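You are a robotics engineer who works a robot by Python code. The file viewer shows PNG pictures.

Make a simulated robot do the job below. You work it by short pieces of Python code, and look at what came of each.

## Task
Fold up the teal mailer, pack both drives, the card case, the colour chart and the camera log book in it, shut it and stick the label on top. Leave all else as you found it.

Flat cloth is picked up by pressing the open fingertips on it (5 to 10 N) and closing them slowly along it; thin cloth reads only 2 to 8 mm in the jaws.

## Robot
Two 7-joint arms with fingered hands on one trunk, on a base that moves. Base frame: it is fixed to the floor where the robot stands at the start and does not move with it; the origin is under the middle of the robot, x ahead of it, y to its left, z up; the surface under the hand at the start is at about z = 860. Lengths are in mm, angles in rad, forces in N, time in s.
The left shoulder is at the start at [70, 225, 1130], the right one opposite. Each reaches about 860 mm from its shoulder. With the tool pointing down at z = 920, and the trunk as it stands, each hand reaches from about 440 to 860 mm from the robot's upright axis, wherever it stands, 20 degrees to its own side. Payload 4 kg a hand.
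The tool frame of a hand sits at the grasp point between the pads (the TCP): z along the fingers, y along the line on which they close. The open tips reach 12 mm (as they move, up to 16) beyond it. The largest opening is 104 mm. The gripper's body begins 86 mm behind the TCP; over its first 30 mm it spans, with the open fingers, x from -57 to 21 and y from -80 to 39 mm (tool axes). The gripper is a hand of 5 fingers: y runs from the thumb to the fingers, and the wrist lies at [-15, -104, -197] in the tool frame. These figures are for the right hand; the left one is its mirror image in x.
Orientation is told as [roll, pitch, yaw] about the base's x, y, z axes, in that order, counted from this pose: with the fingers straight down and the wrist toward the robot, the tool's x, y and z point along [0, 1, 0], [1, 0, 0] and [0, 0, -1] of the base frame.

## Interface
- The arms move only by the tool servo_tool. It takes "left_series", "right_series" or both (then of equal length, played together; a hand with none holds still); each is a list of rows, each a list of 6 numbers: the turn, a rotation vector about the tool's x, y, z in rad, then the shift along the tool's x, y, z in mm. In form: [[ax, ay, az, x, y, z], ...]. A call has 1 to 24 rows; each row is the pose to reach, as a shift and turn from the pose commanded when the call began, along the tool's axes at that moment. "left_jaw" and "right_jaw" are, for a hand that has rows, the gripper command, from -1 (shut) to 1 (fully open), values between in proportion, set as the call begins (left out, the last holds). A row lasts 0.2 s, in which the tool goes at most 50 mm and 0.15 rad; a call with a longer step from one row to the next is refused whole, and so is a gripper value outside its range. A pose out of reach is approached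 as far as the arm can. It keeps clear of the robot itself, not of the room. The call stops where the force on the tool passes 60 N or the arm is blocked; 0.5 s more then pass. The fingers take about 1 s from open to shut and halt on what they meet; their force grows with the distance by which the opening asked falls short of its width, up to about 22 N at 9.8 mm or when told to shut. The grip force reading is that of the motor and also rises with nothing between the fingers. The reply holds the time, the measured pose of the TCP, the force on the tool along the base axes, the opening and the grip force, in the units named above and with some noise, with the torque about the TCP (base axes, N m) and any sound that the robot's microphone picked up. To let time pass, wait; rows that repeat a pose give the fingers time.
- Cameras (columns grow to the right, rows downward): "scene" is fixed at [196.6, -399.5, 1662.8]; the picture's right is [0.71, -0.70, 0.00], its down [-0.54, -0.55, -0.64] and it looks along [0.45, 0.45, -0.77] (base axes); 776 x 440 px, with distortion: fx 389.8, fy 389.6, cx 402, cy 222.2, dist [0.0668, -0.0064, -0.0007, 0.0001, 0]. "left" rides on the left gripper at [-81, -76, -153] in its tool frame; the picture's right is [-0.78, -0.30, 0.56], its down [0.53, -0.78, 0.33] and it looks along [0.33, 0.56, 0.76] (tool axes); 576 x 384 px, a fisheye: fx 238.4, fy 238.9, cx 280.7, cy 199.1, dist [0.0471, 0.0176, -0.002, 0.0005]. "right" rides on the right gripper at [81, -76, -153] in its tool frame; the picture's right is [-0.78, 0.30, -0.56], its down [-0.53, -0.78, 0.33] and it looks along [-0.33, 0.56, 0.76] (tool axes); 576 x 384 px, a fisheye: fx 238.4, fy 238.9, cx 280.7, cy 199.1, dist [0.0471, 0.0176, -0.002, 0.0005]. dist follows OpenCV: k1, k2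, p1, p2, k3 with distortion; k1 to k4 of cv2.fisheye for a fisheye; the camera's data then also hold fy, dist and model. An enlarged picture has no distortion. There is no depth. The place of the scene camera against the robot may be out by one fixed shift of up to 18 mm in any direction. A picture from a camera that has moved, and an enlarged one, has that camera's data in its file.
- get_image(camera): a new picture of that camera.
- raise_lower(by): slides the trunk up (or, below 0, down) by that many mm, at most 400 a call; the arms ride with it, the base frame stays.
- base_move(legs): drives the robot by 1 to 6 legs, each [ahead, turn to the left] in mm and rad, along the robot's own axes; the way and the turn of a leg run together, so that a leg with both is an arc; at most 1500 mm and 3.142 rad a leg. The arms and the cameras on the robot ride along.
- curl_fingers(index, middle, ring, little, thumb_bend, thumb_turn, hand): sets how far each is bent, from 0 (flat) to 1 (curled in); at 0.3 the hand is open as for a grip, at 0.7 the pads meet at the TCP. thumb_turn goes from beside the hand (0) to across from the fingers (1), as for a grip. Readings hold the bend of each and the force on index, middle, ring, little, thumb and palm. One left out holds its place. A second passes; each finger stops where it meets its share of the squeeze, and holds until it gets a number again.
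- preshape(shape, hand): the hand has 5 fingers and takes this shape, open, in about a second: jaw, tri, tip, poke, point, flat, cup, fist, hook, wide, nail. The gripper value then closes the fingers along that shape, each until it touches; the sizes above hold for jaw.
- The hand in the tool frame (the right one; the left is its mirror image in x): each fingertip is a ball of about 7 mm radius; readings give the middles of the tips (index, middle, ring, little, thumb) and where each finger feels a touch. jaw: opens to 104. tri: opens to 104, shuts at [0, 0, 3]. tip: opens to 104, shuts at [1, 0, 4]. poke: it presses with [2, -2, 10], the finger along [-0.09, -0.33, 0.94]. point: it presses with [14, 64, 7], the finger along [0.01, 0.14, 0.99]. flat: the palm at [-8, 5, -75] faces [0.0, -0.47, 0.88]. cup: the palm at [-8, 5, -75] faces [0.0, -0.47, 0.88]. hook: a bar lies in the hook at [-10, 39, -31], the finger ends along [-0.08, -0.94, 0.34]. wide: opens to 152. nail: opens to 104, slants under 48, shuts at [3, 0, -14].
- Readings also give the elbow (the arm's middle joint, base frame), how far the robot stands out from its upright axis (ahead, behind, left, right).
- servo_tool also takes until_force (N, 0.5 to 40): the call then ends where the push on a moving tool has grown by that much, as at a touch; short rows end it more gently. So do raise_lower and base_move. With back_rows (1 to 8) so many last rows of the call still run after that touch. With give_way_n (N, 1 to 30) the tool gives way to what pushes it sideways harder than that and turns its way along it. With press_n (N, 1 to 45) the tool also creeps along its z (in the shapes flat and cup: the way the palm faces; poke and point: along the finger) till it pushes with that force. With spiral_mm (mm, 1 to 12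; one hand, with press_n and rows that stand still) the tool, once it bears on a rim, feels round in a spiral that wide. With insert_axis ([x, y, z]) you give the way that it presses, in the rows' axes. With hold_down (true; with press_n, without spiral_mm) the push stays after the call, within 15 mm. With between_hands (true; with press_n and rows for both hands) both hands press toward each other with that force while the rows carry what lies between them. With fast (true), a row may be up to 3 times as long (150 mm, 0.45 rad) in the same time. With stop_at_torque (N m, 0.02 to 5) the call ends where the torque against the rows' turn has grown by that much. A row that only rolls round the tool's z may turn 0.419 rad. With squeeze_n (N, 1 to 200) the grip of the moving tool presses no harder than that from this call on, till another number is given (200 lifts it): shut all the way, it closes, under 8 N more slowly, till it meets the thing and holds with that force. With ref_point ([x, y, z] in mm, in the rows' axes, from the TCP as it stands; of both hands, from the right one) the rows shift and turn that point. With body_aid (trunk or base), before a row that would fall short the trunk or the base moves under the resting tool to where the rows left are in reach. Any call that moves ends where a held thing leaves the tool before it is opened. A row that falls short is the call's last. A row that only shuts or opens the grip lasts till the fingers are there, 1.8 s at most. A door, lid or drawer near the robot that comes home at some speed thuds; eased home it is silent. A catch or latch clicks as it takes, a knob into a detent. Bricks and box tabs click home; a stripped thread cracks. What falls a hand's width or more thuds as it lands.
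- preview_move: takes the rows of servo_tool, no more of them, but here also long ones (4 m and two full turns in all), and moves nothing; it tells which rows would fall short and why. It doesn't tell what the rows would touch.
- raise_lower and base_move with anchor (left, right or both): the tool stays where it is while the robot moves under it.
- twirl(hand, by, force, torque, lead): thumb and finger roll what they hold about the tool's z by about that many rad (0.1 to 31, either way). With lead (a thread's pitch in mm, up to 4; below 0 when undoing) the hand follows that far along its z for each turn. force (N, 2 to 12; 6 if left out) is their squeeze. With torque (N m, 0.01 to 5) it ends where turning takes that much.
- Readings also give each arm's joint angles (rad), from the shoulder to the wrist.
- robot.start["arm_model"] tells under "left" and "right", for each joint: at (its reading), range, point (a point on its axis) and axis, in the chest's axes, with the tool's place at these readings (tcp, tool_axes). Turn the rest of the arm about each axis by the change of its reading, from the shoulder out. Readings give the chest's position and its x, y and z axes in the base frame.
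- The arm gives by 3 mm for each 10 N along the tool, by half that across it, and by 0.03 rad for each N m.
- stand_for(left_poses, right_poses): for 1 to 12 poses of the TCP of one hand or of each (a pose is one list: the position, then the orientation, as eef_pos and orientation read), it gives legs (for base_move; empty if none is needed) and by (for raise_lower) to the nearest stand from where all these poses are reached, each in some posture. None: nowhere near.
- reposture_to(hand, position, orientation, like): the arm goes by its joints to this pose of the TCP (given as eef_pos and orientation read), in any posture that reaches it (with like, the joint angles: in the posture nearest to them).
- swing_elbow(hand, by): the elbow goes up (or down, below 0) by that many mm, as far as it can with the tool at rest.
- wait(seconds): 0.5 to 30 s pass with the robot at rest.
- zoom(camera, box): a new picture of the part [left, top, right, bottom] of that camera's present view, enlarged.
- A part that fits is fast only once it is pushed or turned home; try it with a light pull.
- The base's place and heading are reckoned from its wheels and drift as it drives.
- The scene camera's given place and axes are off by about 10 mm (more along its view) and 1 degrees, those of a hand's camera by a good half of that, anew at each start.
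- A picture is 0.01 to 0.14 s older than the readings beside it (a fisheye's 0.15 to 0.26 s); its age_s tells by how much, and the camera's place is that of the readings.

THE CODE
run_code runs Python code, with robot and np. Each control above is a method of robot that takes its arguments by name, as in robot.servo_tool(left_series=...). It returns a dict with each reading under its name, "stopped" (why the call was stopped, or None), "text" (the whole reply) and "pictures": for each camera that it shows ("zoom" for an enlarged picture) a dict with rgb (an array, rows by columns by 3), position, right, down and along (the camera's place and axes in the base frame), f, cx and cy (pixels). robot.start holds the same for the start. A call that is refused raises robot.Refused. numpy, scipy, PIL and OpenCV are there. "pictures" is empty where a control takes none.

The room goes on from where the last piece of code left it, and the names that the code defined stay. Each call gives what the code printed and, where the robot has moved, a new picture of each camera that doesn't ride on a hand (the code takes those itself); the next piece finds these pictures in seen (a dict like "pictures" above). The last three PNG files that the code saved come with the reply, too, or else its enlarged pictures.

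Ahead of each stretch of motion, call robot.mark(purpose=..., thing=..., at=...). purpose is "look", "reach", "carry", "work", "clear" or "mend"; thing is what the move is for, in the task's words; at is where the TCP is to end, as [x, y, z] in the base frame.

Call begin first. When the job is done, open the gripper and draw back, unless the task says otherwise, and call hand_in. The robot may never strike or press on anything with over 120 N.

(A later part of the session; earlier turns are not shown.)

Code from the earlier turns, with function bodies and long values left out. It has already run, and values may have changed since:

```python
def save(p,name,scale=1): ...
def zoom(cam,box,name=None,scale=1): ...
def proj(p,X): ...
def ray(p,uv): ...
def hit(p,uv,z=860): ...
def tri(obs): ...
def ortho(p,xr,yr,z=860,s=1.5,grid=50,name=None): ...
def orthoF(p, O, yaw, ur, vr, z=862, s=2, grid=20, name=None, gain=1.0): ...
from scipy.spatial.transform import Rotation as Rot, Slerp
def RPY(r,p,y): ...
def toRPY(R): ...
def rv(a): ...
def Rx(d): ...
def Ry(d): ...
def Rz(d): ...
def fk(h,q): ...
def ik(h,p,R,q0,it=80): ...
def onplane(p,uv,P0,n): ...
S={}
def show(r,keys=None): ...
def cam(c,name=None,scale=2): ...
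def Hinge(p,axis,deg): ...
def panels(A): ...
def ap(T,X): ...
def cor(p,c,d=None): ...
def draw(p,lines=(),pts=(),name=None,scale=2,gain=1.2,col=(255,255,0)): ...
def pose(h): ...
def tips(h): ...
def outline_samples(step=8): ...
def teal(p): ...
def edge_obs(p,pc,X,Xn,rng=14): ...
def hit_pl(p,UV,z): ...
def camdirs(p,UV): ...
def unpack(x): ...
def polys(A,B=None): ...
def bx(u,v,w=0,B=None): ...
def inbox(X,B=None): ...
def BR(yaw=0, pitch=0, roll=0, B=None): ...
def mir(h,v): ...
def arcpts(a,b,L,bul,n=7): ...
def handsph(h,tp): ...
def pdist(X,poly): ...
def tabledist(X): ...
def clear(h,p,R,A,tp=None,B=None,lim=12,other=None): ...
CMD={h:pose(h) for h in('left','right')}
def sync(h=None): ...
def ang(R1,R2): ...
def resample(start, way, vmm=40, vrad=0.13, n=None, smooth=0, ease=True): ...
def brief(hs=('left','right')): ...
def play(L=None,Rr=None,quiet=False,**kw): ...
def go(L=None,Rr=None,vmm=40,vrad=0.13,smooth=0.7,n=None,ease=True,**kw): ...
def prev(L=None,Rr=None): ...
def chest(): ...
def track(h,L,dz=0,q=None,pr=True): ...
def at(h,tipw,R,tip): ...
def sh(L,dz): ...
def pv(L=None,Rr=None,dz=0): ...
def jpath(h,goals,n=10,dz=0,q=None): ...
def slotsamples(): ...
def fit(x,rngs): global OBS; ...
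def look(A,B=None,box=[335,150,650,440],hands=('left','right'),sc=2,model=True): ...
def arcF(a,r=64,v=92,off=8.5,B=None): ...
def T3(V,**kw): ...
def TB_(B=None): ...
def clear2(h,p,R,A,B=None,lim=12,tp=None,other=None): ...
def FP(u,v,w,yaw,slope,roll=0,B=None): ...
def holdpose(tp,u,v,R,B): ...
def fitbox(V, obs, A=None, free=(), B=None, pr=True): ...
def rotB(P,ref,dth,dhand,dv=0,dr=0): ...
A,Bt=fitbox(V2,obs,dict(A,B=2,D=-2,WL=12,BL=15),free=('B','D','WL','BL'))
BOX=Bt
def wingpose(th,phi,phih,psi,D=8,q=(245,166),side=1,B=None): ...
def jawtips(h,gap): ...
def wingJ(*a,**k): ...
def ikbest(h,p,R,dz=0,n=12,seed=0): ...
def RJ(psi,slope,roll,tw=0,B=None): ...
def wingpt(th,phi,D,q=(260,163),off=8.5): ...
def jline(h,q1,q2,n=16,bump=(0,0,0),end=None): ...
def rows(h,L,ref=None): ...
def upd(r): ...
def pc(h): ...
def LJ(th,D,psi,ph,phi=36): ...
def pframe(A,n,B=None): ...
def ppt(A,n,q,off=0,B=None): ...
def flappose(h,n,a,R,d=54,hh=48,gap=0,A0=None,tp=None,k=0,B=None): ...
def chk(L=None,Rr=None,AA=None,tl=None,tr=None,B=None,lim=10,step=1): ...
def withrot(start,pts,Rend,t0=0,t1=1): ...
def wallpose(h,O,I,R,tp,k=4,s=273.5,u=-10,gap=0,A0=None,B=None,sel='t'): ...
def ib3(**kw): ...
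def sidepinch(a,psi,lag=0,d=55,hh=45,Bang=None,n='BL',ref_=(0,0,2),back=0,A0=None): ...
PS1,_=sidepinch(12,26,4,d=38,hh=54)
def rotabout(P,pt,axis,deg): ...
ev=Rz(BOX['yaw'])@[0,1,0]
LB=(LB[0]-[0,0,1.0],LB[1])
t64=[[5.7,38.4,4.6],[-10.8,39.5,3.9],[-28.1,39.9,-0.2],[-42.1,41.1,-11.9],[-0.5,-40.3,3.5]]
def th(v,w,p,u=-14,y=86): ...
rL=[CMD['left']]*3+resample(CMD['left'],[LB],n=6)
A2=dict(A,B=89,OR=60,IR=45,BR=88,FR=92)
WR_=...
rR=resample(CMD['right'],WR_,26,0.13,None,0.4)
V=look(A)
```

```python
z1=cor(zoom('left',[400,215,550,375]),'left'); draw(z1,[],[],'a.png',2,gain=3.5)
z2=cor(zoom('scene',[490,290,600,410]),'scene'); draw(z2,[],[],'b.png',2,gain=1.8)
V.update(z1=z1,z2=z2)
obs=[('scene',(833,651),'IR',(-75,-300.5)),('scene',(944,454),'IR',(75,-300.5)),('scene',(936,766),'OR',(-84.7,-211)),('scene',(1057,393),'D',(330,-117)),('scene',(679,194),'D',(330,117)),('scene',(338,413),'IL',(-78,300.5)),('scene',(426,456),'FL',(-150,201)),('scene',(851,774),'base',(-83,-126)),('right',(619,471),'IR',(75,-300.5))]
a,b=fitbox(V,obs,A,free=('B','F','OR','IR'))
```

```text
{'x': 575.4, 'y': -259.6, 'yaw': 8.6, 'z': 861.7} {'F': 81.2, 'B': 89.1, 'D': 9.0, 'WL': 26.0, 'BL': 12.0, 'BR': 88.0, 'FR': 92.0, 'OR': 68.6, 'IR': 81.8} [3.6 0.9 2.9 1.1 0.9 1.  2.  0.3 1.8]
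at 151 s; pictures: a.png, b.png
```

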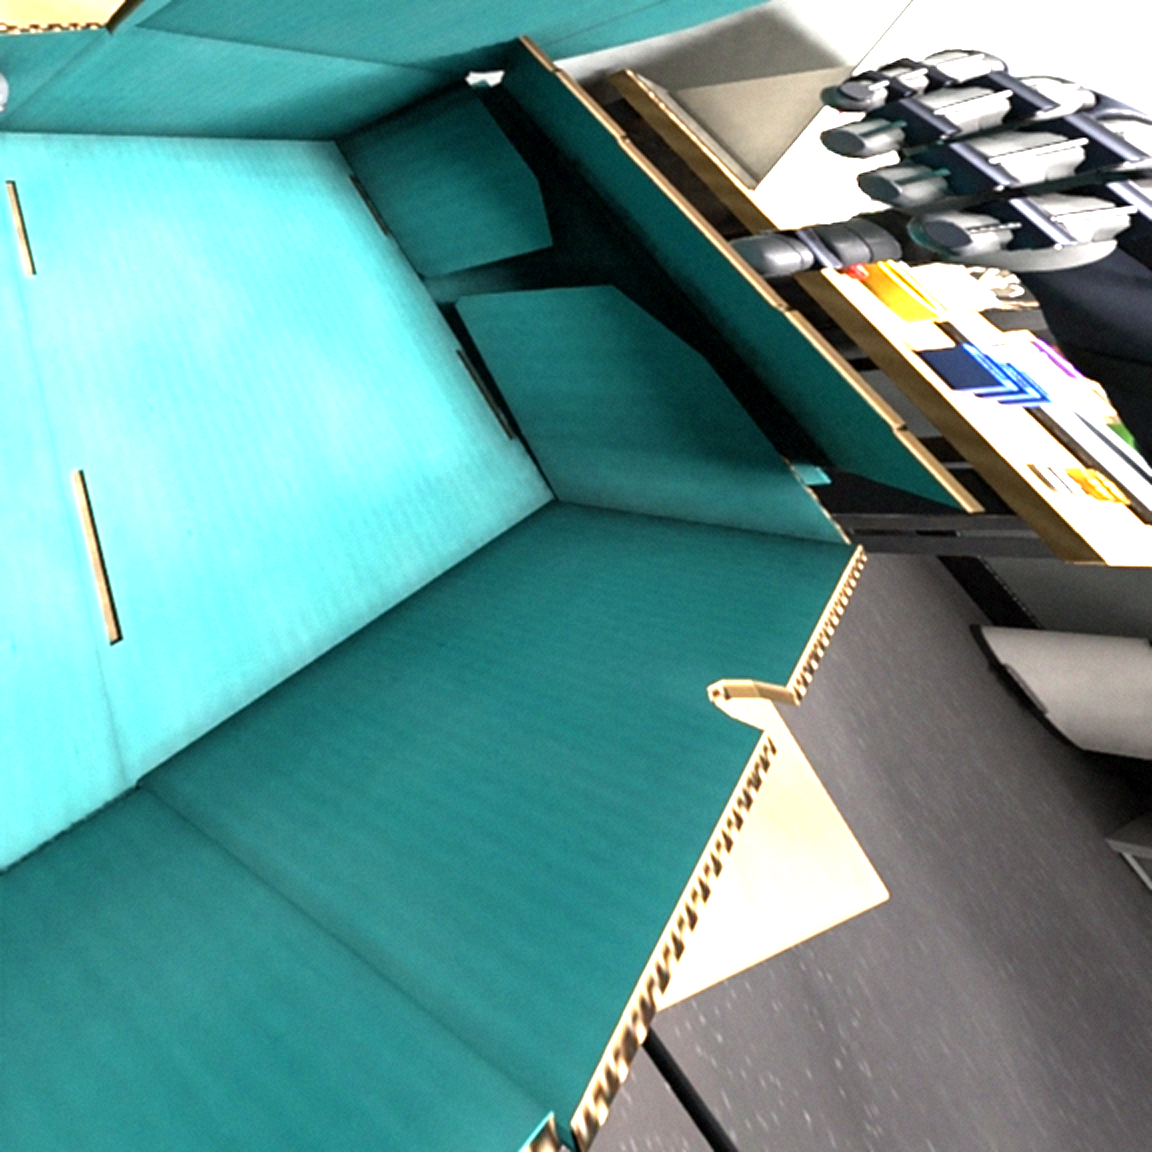

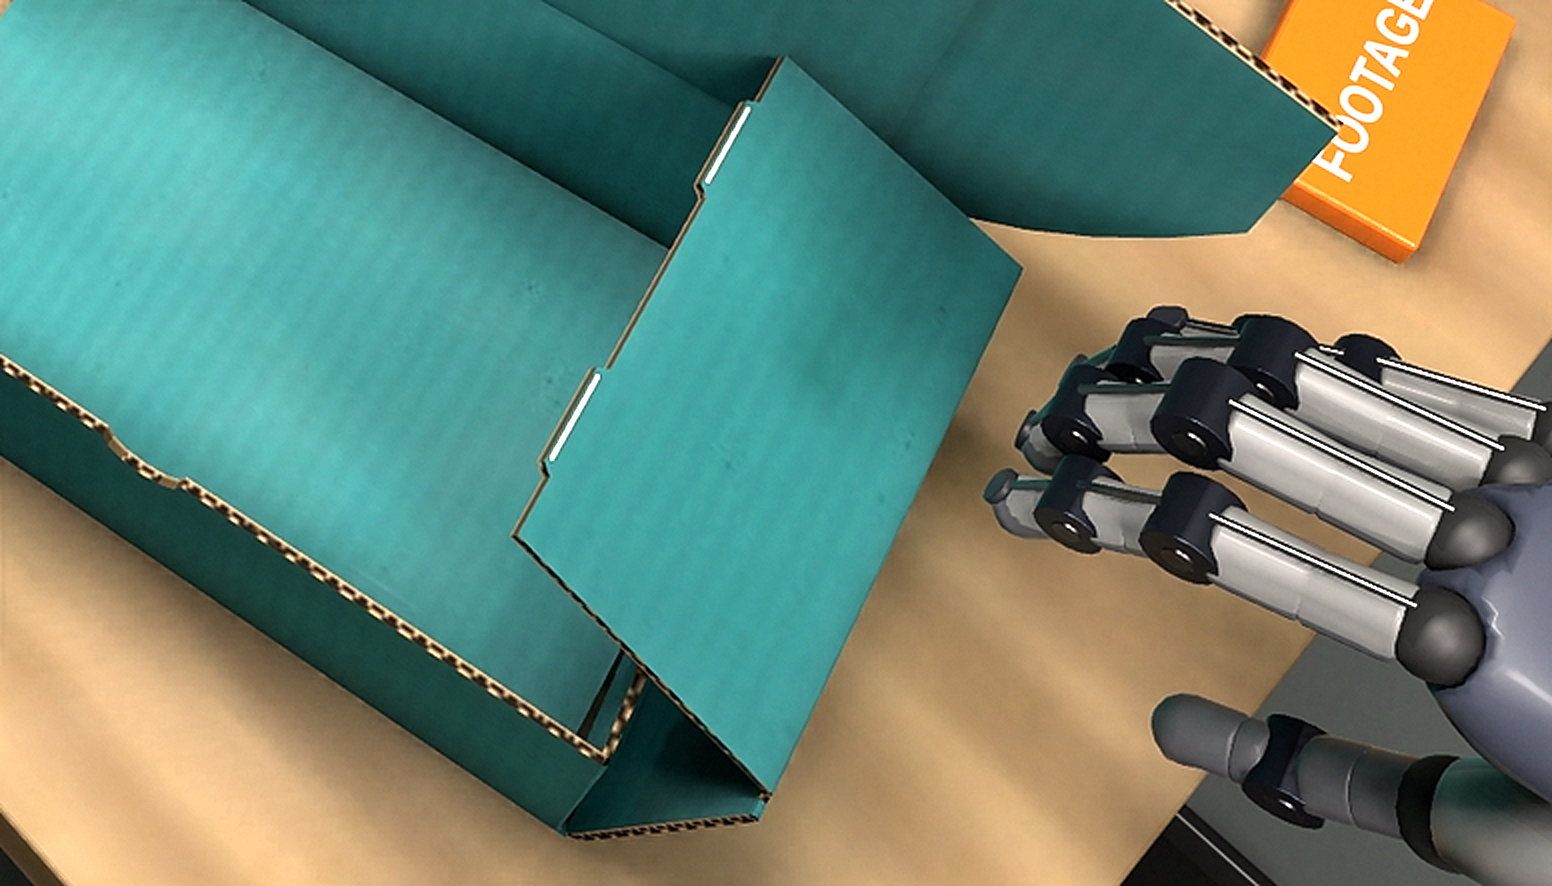

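```python
A.update(F=81.2,B=89,OR=68.6,IR=82)
def roll2d(O,I,s,I1=None):
    d=lambda t:np.array([-np.cos(np.radians(t)),np.sin(np.radians(t))]); nn=lambda t:np.array([-np.sin(np.radians(t)),-np.cos(np.radians(t))])
    I1=max(15,I-95) if I1 is None else I1
    h1=np.array([-123.7,0])+84.5*d(O); h2=h1+5.5*d(O+I1); return h2+s*d(O+I)+8.5*nn(O+I),nn(O)
def straddle(h,O,I,s=58,op=64,gap=0,u=-16,yaw=88,pmin=0,p=None,B=None):
    f,no=roll2d(O,I,s); f=f+gap*np.array([-np.sin(np.radians(O+I)),-np.cos(np.radians(O+I))]); Dd=op+14.7
    if p is None:
        ps=np.arange(pmin,70,0.5); ds=[((f-Dd*np.array([np.cos(np.radians(x)),np.sin(np.radians(x))]))-[-123.7,0])@no-8.5 for x in ps]
        ok=[x for x,d_ in zip(ps,ds) if d_>=0]; p=max(ok) if ds[0]>0 else pmin
        if ds[0]>0 and ds[-1]>0: p=pmin
    sg=-1 if h=='right' else 1
    R=BR(-sg*yaw,-p,0,B); mid=np.array([0,op/2+7,4.3])
    return at(h,bx(u,-sg*f[0],f[1],B),R,mid),p
ST=[straddle('right',68.6,82,gap=12,p=40),straddle('right',68.6,82,gap=1,p=36),straddle('right',80,81,p=31),straddle('right',88,82),straddle('right',88.5,100),straddle('right',88.5,118,s=60)]
for (P,p_),(O,I) in zip(ST,[(68.6,82),(68.6,82),(80,81),(88,82),(88.5,100),(88.5,118)]):
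    print(O,I,p_,inbox(P[0]).round(),inbox(P[0]+P[1]@t64[4]).round(),inbox(P[0]+P[1]@t64[0]).round(),clear('right',*P,dict(A,OR=O,IR=I),tp=t64,lim=15,other=pose('left')))
pv(None,resample(CMD['right'],[x[0] for x in ST],vmm=20,vrad=0.1))
```

```text
68.6 82 40 [ -17. -147.  109.] [ -18. -176.   80.] [ -22. -115.  130.] {'OR': ('tT', 13), 'SR': ('tT', 13), 'IR': ('iT', 14)}
68.6 82 36 [ -17. -143.  101.] [ -18. -174.   75.] [ -22. -109.  120.] {'OR': ('tT', 11), 'SR': ('tT', 11), 'IR': ('iT', 3)}
80 81 31 [ -17. -121.   99.] [ -18. -154.   75.] [-22. -86. 115.] {'OR': ('tT', 8), 'SR': ('tT', 9), 'IR': ('iT', 2)}
88 82 34.5 [ -17. -104.   90.] [ -18. -136.   64.] [-22. -70. 108.] {'FR': ('tT', 9), 'OR': ('tT', 1), 'SR': ('tT', 13), 'IR': ('iT', 2)}
88.5 100 30.5 [ -17. -102.   74.] [ -18. -135.   50.] [-22. -66.  89.] {'FR': ('tT', 8), 'OR': ('tT', 1), 'IR': ('iT', 2)}
88.5 118 32.0 [ -17. -102.   53.] [ -18. -134.   29.] [-22. -67.  70.] {'FR': ('tT', 7), 'OR': ('tT', 1), 'IR': ('iT', 1)}
every row is in reach
at 151 s; pictures: scene
```

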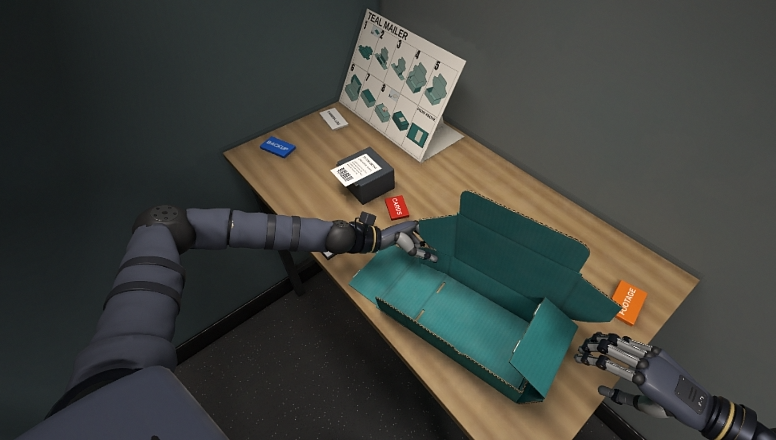

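```python
robot.mark(purpose='work',thing='right inner wall of the teal mailer',at=ST[4][0][0].tolist())
r=go(Rr=[ST[0][0],ST[1][0],ST[2][0]],vmm=22,vrad=0.1,smooth=0.4,quiet=True)
r=go(Rr=[ST[3][0],ST[4][0],straddle('right',88.5,108,s=59)[0]],vmm=8,vrad=0.1,smooth=0.4,ease=False,until_force=9); brief(['left'])
A.update(OR=88.5,IR=108)
V=look(A)
```

```text
>> left_touch: [[-10.2, -1.9, 3.8], [8.1, -0.6, 2.4], -, -, [-1.4, -3.8, 3.0]] | right_touch: [-, -, -, -, [-0.1, -33.0, 5.2]] | right joints allow a turn about the tool's z of: [3.665, -2.269]
  >> left_touch: [[-9.6, -2.1, 4.2], [7.5, -0.8, 2.8], -, -, [-0.6, -3.8, 2.6]] | right_touch: [[5.9, 33.7, 8.2], [-10.4, 35.2, 8.1], -, -, [-0.4, -35.7, 7.3]] | right joints allow a turn about the tool's z of: [3.491, -2.269]
R p [ 574.4 -361.1  928.7] box [ -16.2 -100.2   67. ] err [0.8 1.3 1.9] 0.005 F [-0.6, -2.0, 0.8] gap 66.1 ff [0.4, 0.5, 0.1, 0.0, 1.6, 0.1]
L p [628.  -89.7 913.9] box [ 77.8 160.   52.2] err [ 4.   1.5 -0.7] 0.005 F [1.3, 0.8, 5.3] gap 0.0 ff [15.0, 7.9, 0.0, 0.1, 21.5, 0.0]
at 154 s; pictures: scene, a.png, b.png, c.png
```

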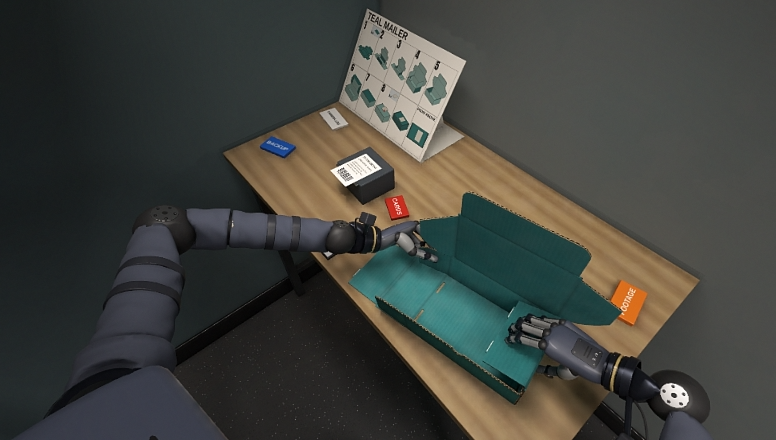

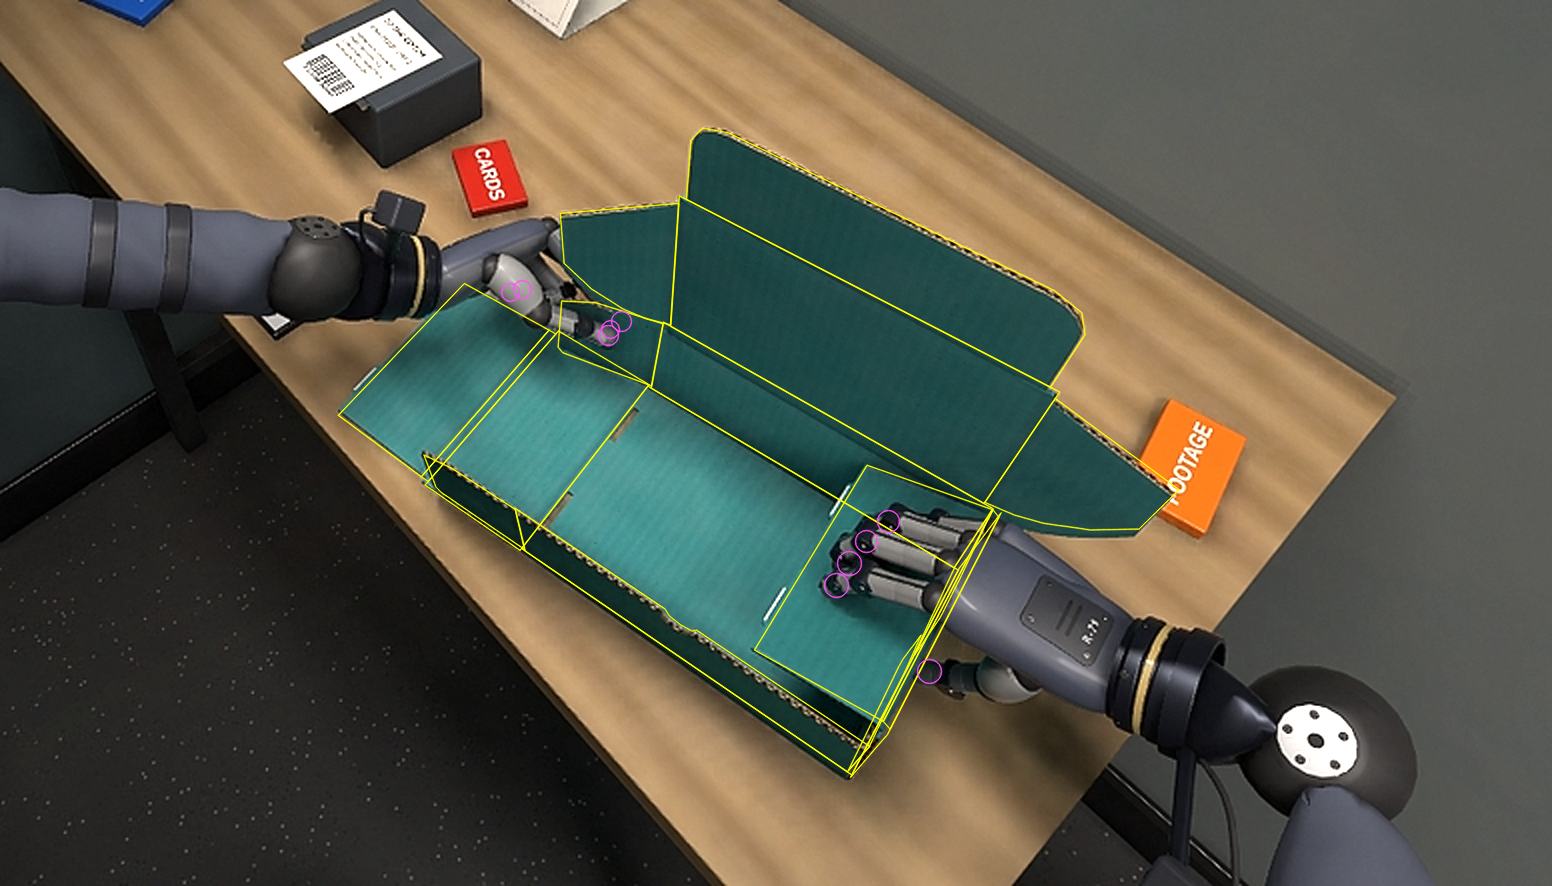

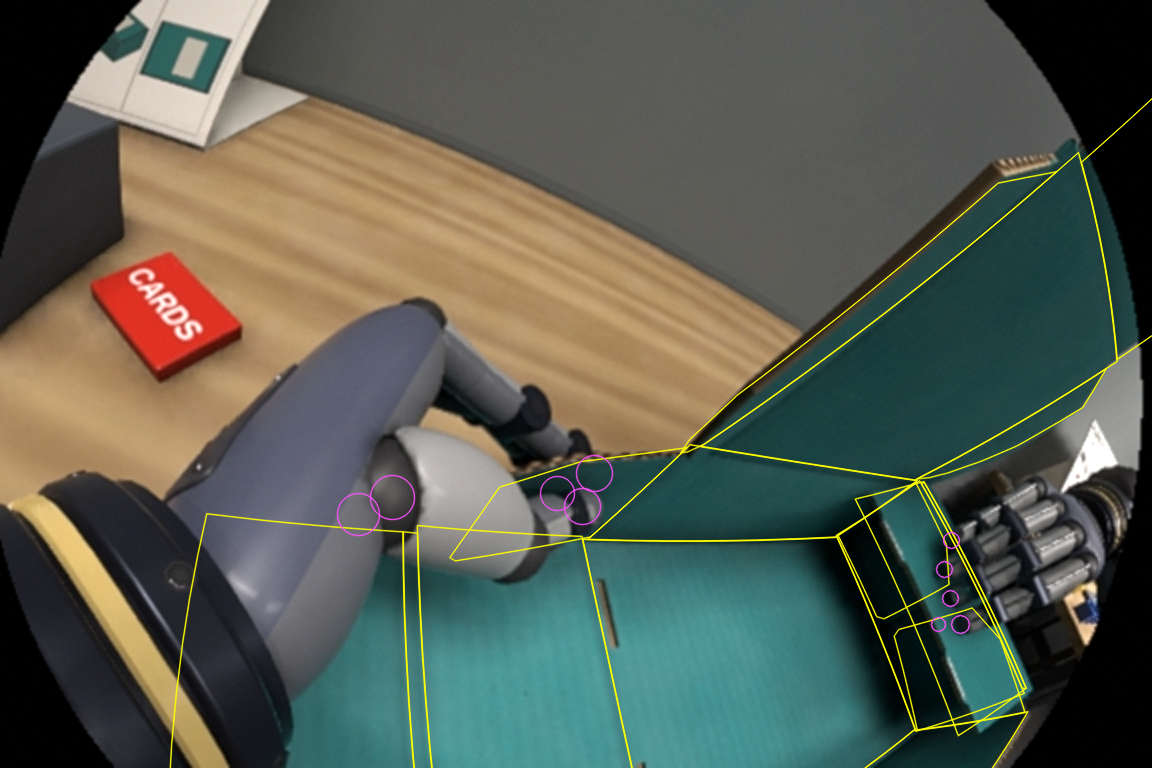

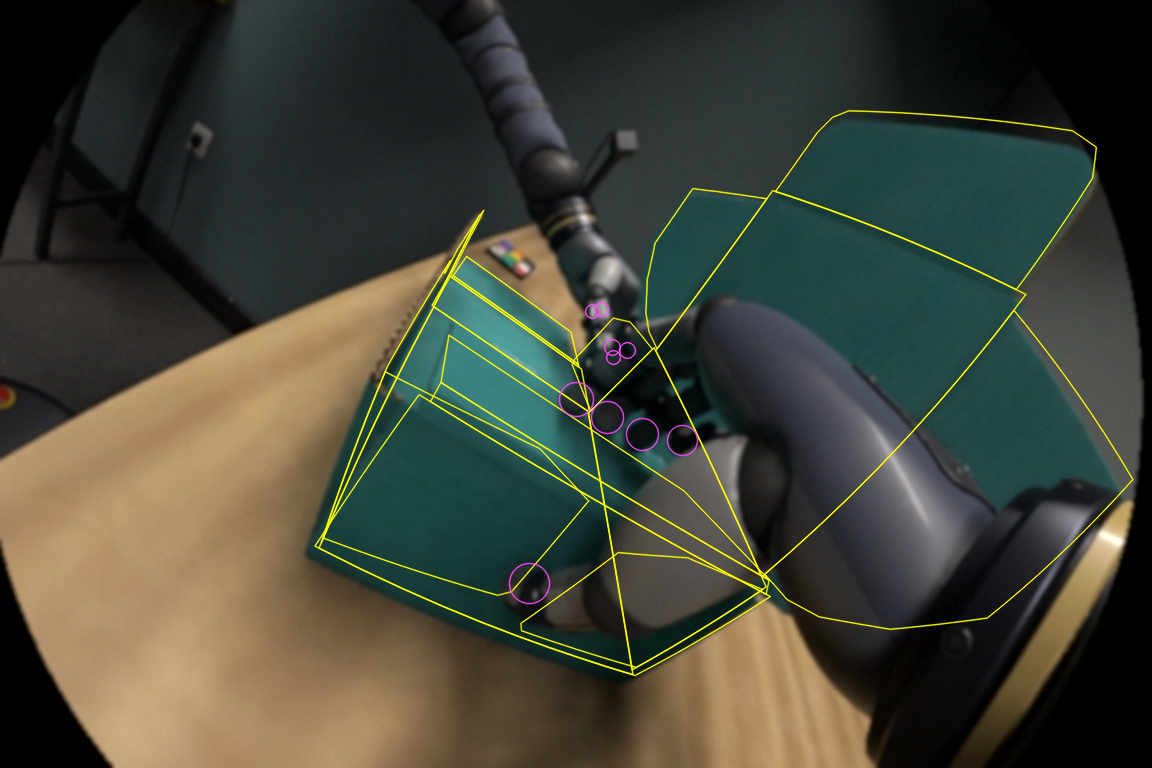

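```python
BOX.update(x=574.0,y=-259.8,yaw=8.2)
S1=straddle('right',88.5,127,s=62,op=55,pmin=8); S2=straddle('right',88.5,148,s=64,op=35,pmin=5)
for (P,p_),(O,I,op) in zip((S1,S2),[(88.5,127,55),(88.5,148,35)]):
    tp=jawtips('right',op); print(O,I,p_,inbox(P[0]).round(),inbox(P[0]+P[1]@tp[4]).round(),inbox(P[0]+P[1]@tp[0]).round(),clear('right',*P,dict(A,OR=O,IR=I),tp=tp,lim=12))
S1=straddle('right',88.5,127,s=62,op=54,p=18)
tp=jawtips('right',54); P=S1[0]; print(inbox(P[0]).round(),inbox(P[0]+P[1]@tp[4]).round(),inbox(P[0]+P[1]@tp[0]).round(),clear('right',*P,dict(A,OR=88.5,IR=127),tp=tp,lim=12))
robot.mark(purpose='work',thing='right inner wall of the teal mailer',at=P[0].tolist())
r=go(Rr=[P],vmm=8,vrad=0.07,ease=False,until_force=10,right_jaw=54/52-1); brief(['left'])
A.update(OR=88.5,IR=127)
V=look(A)
```

```text
88.5 127 20.0 [ -17. -102.   52.] [ -18. -134.   38.] [-22. -68.  61.] {'FR': ('tT', 7), 'OR': ('tT', 1), 'IR': ('mT', 1)}
88.5 148 5 [ -17. -104.   41.] [ -18. -129.   36.] [-22. -79.  40.] {'FR': ('tT', 2), 'OR': ('tT', -4), 'IR': ('mT', 0)}
[ -17. -101.   54.] [ -18. -134.   41.] [-22. -68.  61.] {'FR': ('tT', 7), 'OR': ('tT', 1), 'IR': ('mT', 1)}
  >> left_touch: [[-9.9, -1.9, 3.9], [8.5, -1.5, 3.1], -, -, [-0.7, -4.0, 2.7]] | right_touch: [[6.4, 24.3, 7.2], -, [-28.0, 23.7, 4.4], -, [0.0, -28.4, 5.9]] | right joints allow a turn about the tool's z of: [3.491, -2.269]
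R p [ 572.1 -363.6  916.1] box [ -16.7 -102.5   54.4] err [ 0.6 -1.   0.7] 0.007 F [1.5, -2.1, 2.5] gap 49.3 ff [0.6, 0.1, 0.4, 0.0, 2.8, 0.0]
L p [628.  -89.7 913.9] box [ 77.7 160.7  52.2] err [ 4.   1.5 -0.7] 0.005 F [1.6, 0.8, 5.4] gap 0.0 ff [14.8, 7.7, 0.0, 0.0, 21.6, 0.0]
at 156 s; pictures: scene, a.png, b.png, c.png
```

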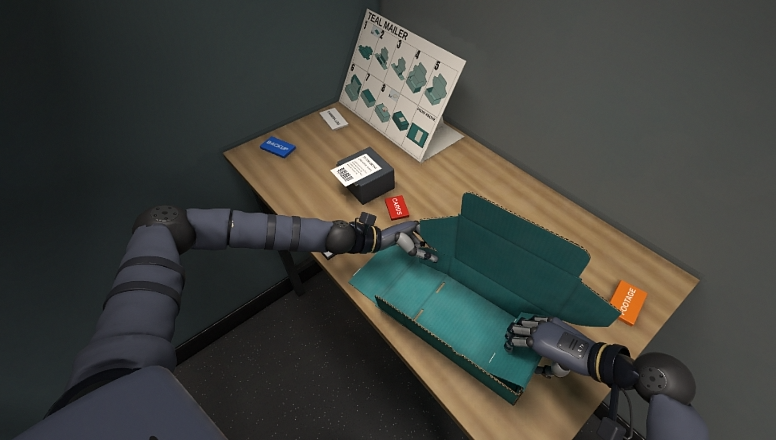

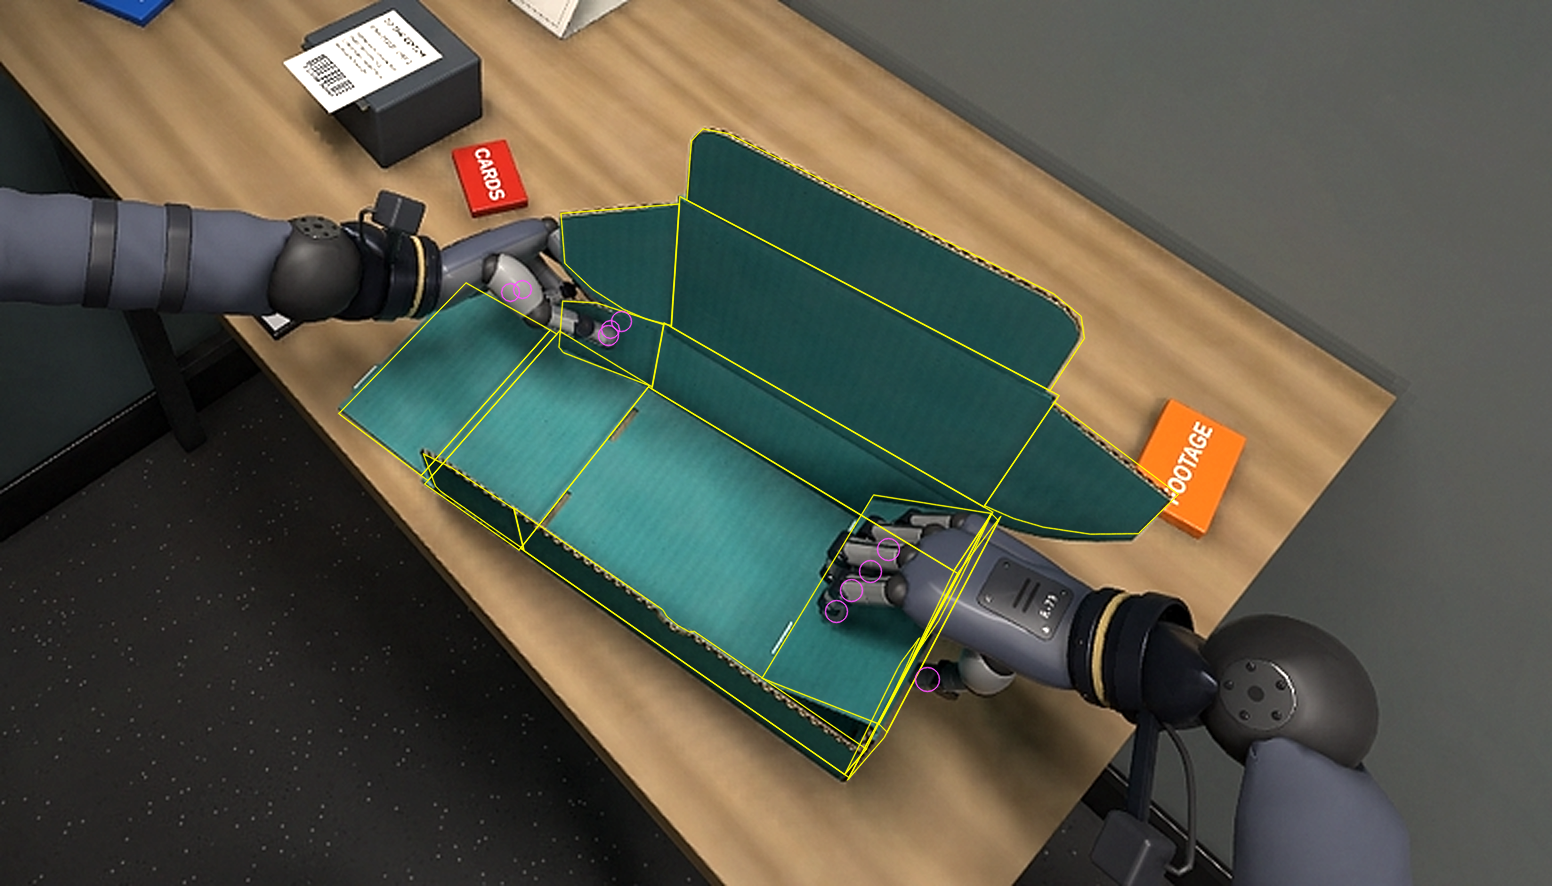

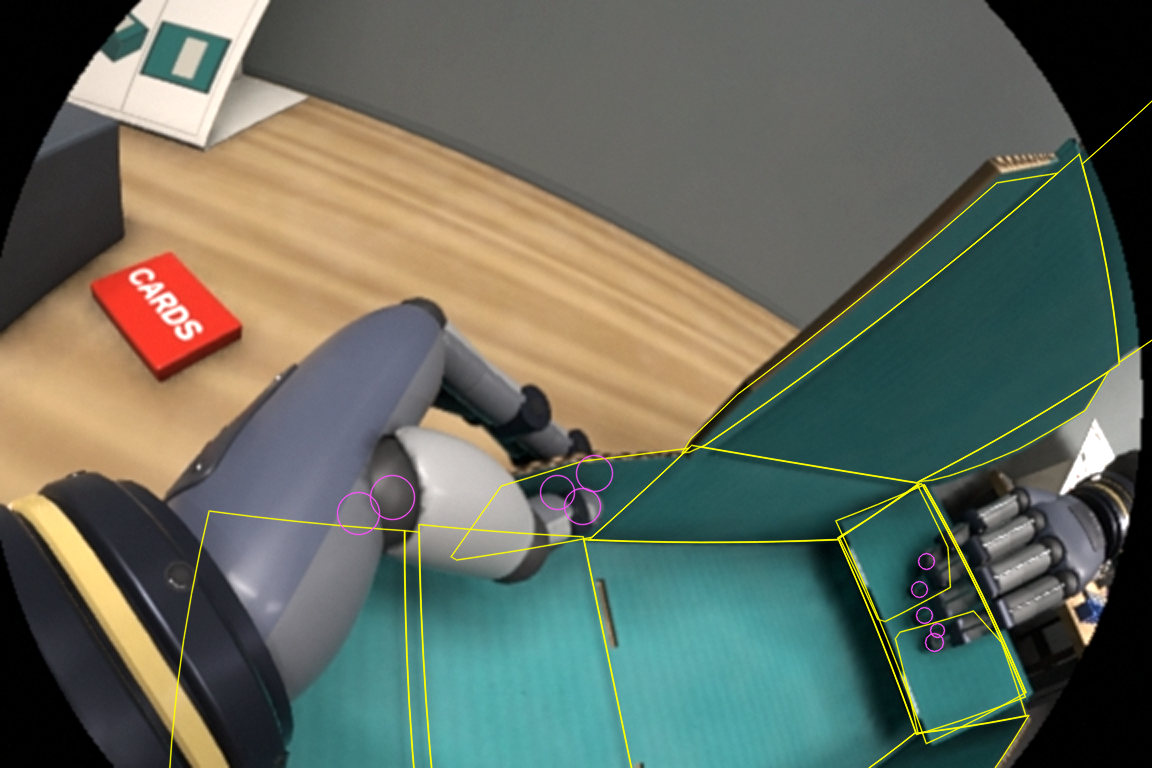

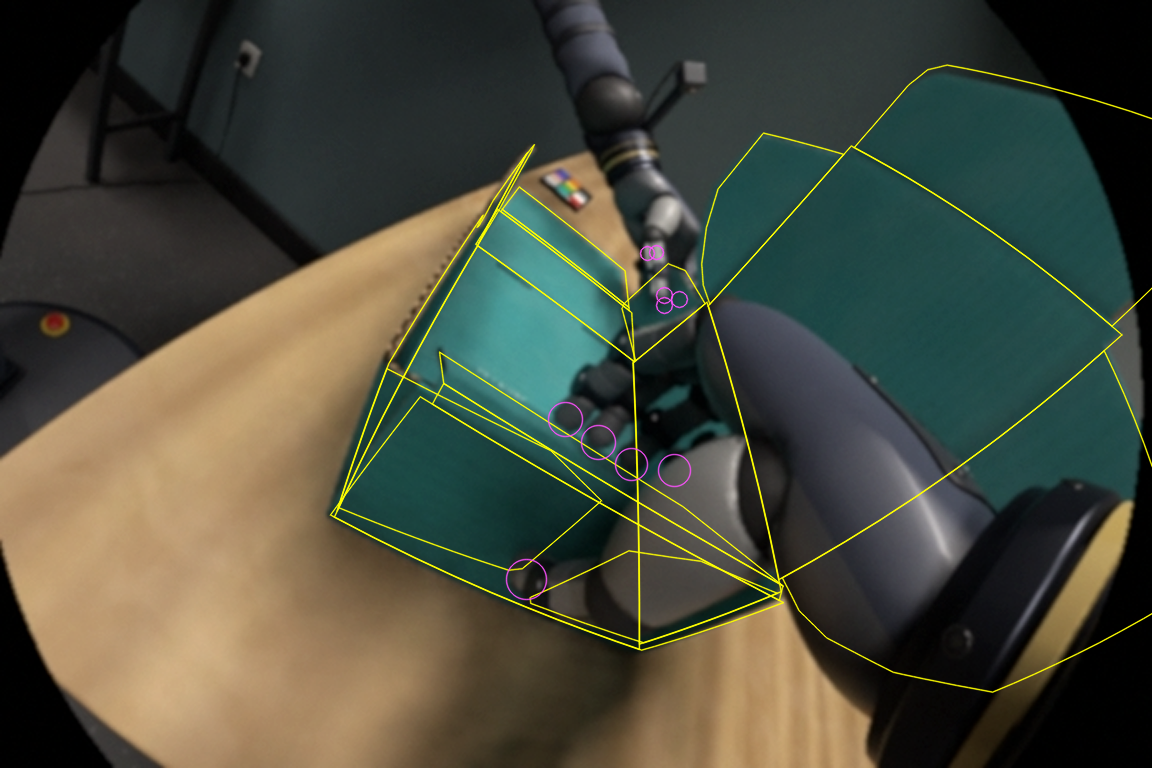

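```python
BOX.update(x=573.4,y=-259.8,yaw=8.0)
P2=(bx(-16,-109.5,40),BR(89,-7)); P3=(bx(-16,-120,32),BR(90,-2))
print(clear('right',*P3,dict(A,OR=90,IR=180),tp=jawtips('right',9),lim=14))
robot.mark(purpose='work',thing='right inner wall of the teal mailer',at=P3[0].tolist())
r=go(Rr=[P2],n=2,ease=False,right_jaw=33/52-1)
r=play(None,resample(CMD['right'],[P3],n=2,ease=False)+[P3]*4,right_jaw=-1,squeeze_n=200); brief(['left'])
print(r['text'][-600:]); print(S['right_fingertips'])
A.update(OR=90,IR=180)
V=look(A)
```

```text
{'FR': ('iT', 2), 'BR': ('rT', 8), 'OR': ('tT', 0), 'SR': ('l4', 9), 'IR': ('iT', 1)}
  >> left_touch: [[-10.0, -2.6, 4.3], [8.1, -0.5, 3.7], -, -, [-1.1, -4.2, 2.9]] | right_touch: [[5.8, 20.4, 4.9], -, -, -, [0.7, -18.8, 3.3]] | right joints allow a turn about the tool's z of: [3.316, -2.443]
R p [ 572.4 -369.9  901.8] box [ -16.3 -108.9   40.1] err [-0.4  0.6  0.1] 0.007 F [0.7, -0.2, 0.2] gap 39.1 ff [1.5, 0.2, 0.1, 0.0, 1.7, 0.0]
  >> left_mean force: [0.83, -1.21, 5.44] | left_touch: [[-7.8, -0.9, 3.7], [10.1, 0.3, 3.0], -, -, [-0.8, -3.3, 3.4]] | right_mean force: [-0.29, 4.25, 5.54] | right_touch: [[5.8, 15.7, 4.9], [-11.1, 16.3, 3.8], [-27.2, 14.6, 1.5], -, [-0.2, -10.3, 1.4]] | right joints allow a turn about the tool's z of: [3.316, -2.443]
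R p [ 573.9 -377.4  897. ] box [ -15.9 -116.5   35.3] err [-0.4  3.5  3.3] 0.007 F [-0.3, 3.1, 6.3] gap 26.5 ff [11.7, 5.6, 1.0, 0.0, 14.2, 0.0]
L p [626.8 -90.9 915.7] box [ 76.4 159.8  54. ] err [2.8 0.3 1.1] 0.008 F [-1.1, -1.2, 6.6] gap 0.0 ff [13.0, 7.8, 0.0, 0.0, 20.3, 0.0]
9.6, 3.1], [-27.6, 19.3, 0.1], [-42.6, 18.4, -11.8], [-0.4, -16.4, 0.3]]
right_touch: [[5.8, 15.7, 4.9], [-11.1, 16.3, 3.8], [-27.2, 14.6, 1.5], -, [-0.2, -10.3, 1.4]]
right_joint angles: [1.009, 0.803, -0.885, 1.66, 1.707, -1.381, -0.834]
right_elbow: [395.4, -702.1, 1011.6]
right joints allow a turn about the tool's z of: [3.316, -2.443]
trunk travel left (down, up): [-625.0, 315.0]
robot x, y, heading: [35.7, -311.2, 0.193]
stands out: [666.0, 270.0, 547.0, 532.0]
chest position: [34.1, -311.7, 1131.3]
chest axes: [[0.9821, 0.1885, 0.0009], [-0.1885, 0.9821, -0.0004], [-0.001, 0.0003, 1.0]]
[[5.7, 20.2, 3.6], [-11.2, 19.6, 3.1], [-27.6, 19.3, 0.1], [-42.6, 18.4, -11.8], [-0.4, -16.4, 0.3]]
at 159 s; pictures: scene, a.png, b.png, c.png
```

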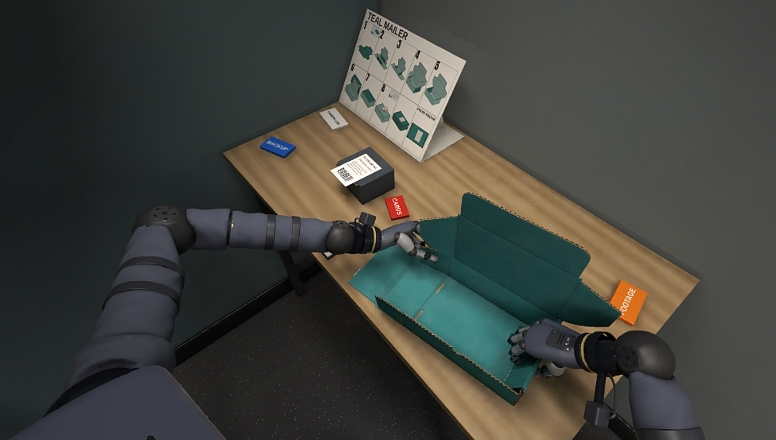

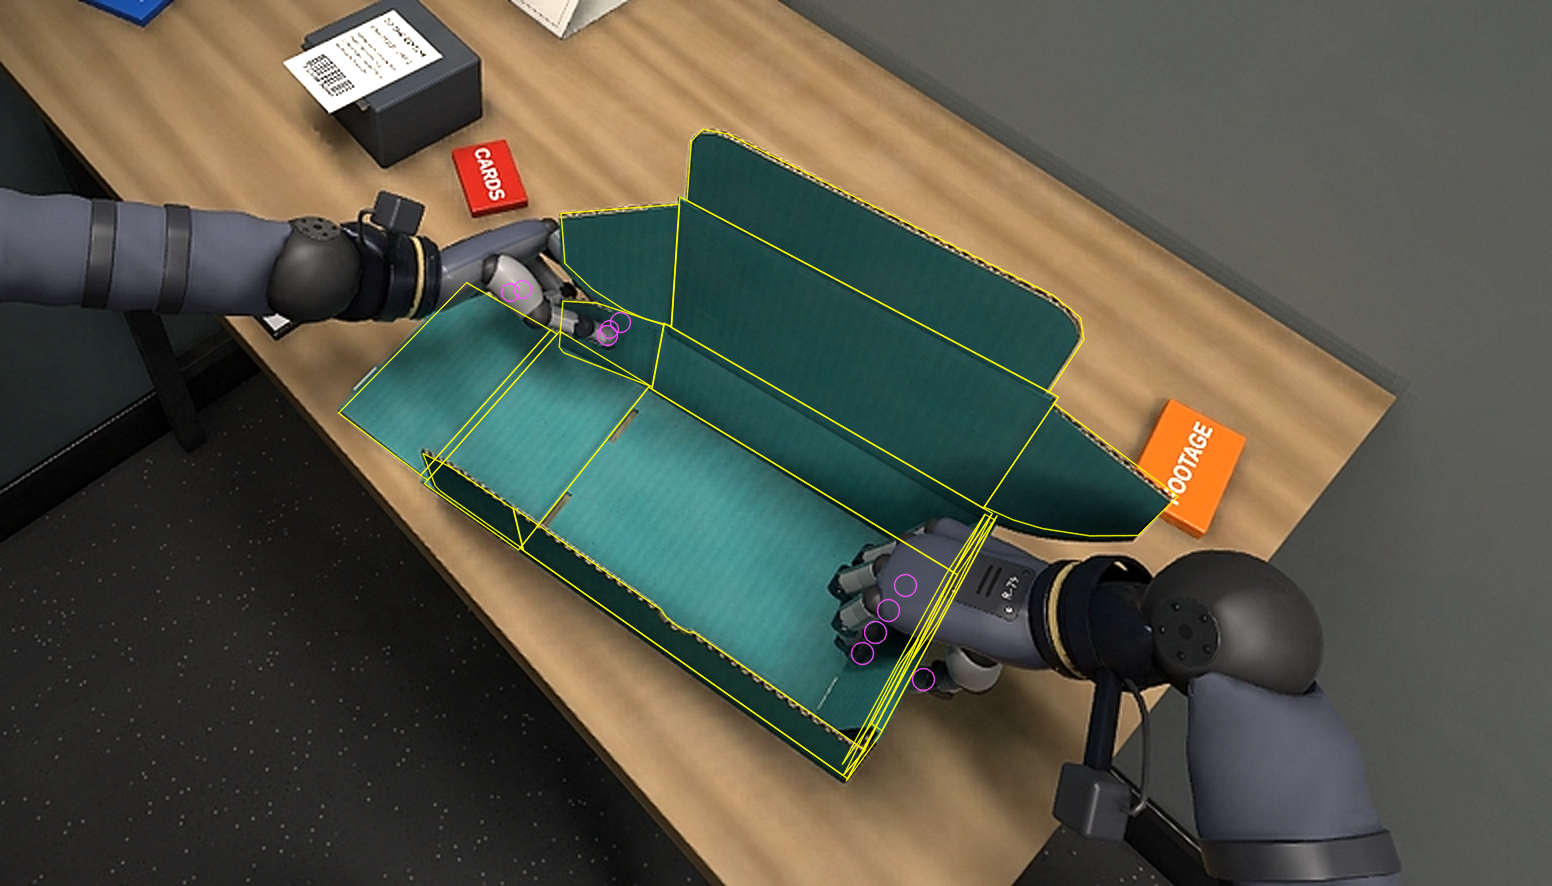

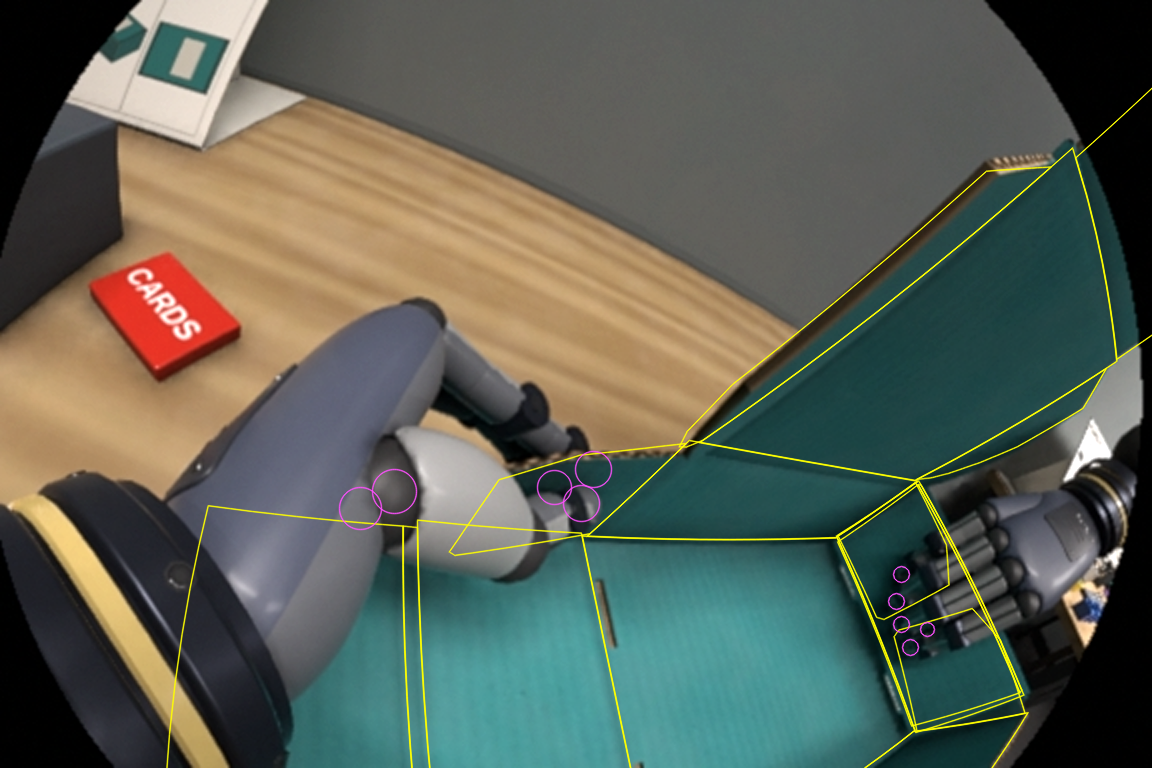

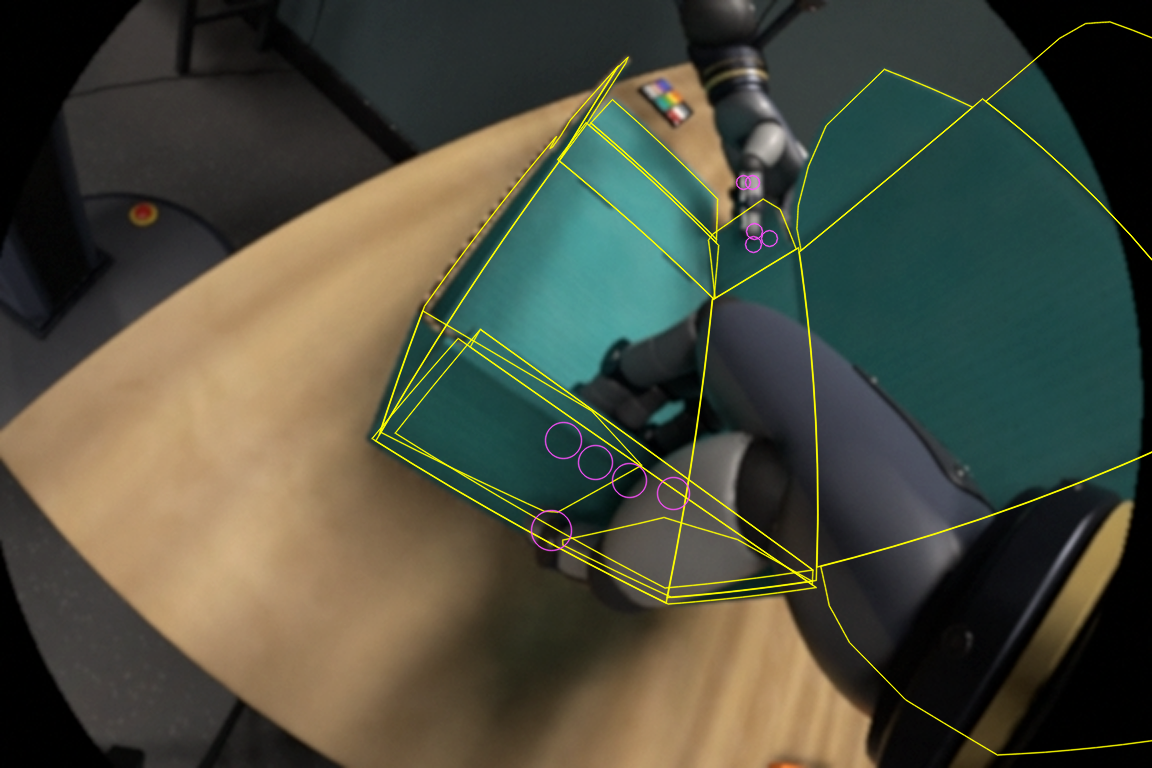

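```python
z1=cor(zoom('left',[405,235,535,375]),'left'); draw(z1,[],[],'a.png',2,gain=3.5)
z2=cor(zoom('scene',[485,340,545,410]),'scene'); draw(z2,[],[],'b.png',2,gain=2.2)
z3=cor(zoom('right',[170,120,300,250]),'right'); draw(z3,[],[],'c.png',2,gain=2.0)
V.update(z1=z1,z2=z2,z3=z3)
```

```text
at 159 s; pictures: a.png, b.png, c.png
```

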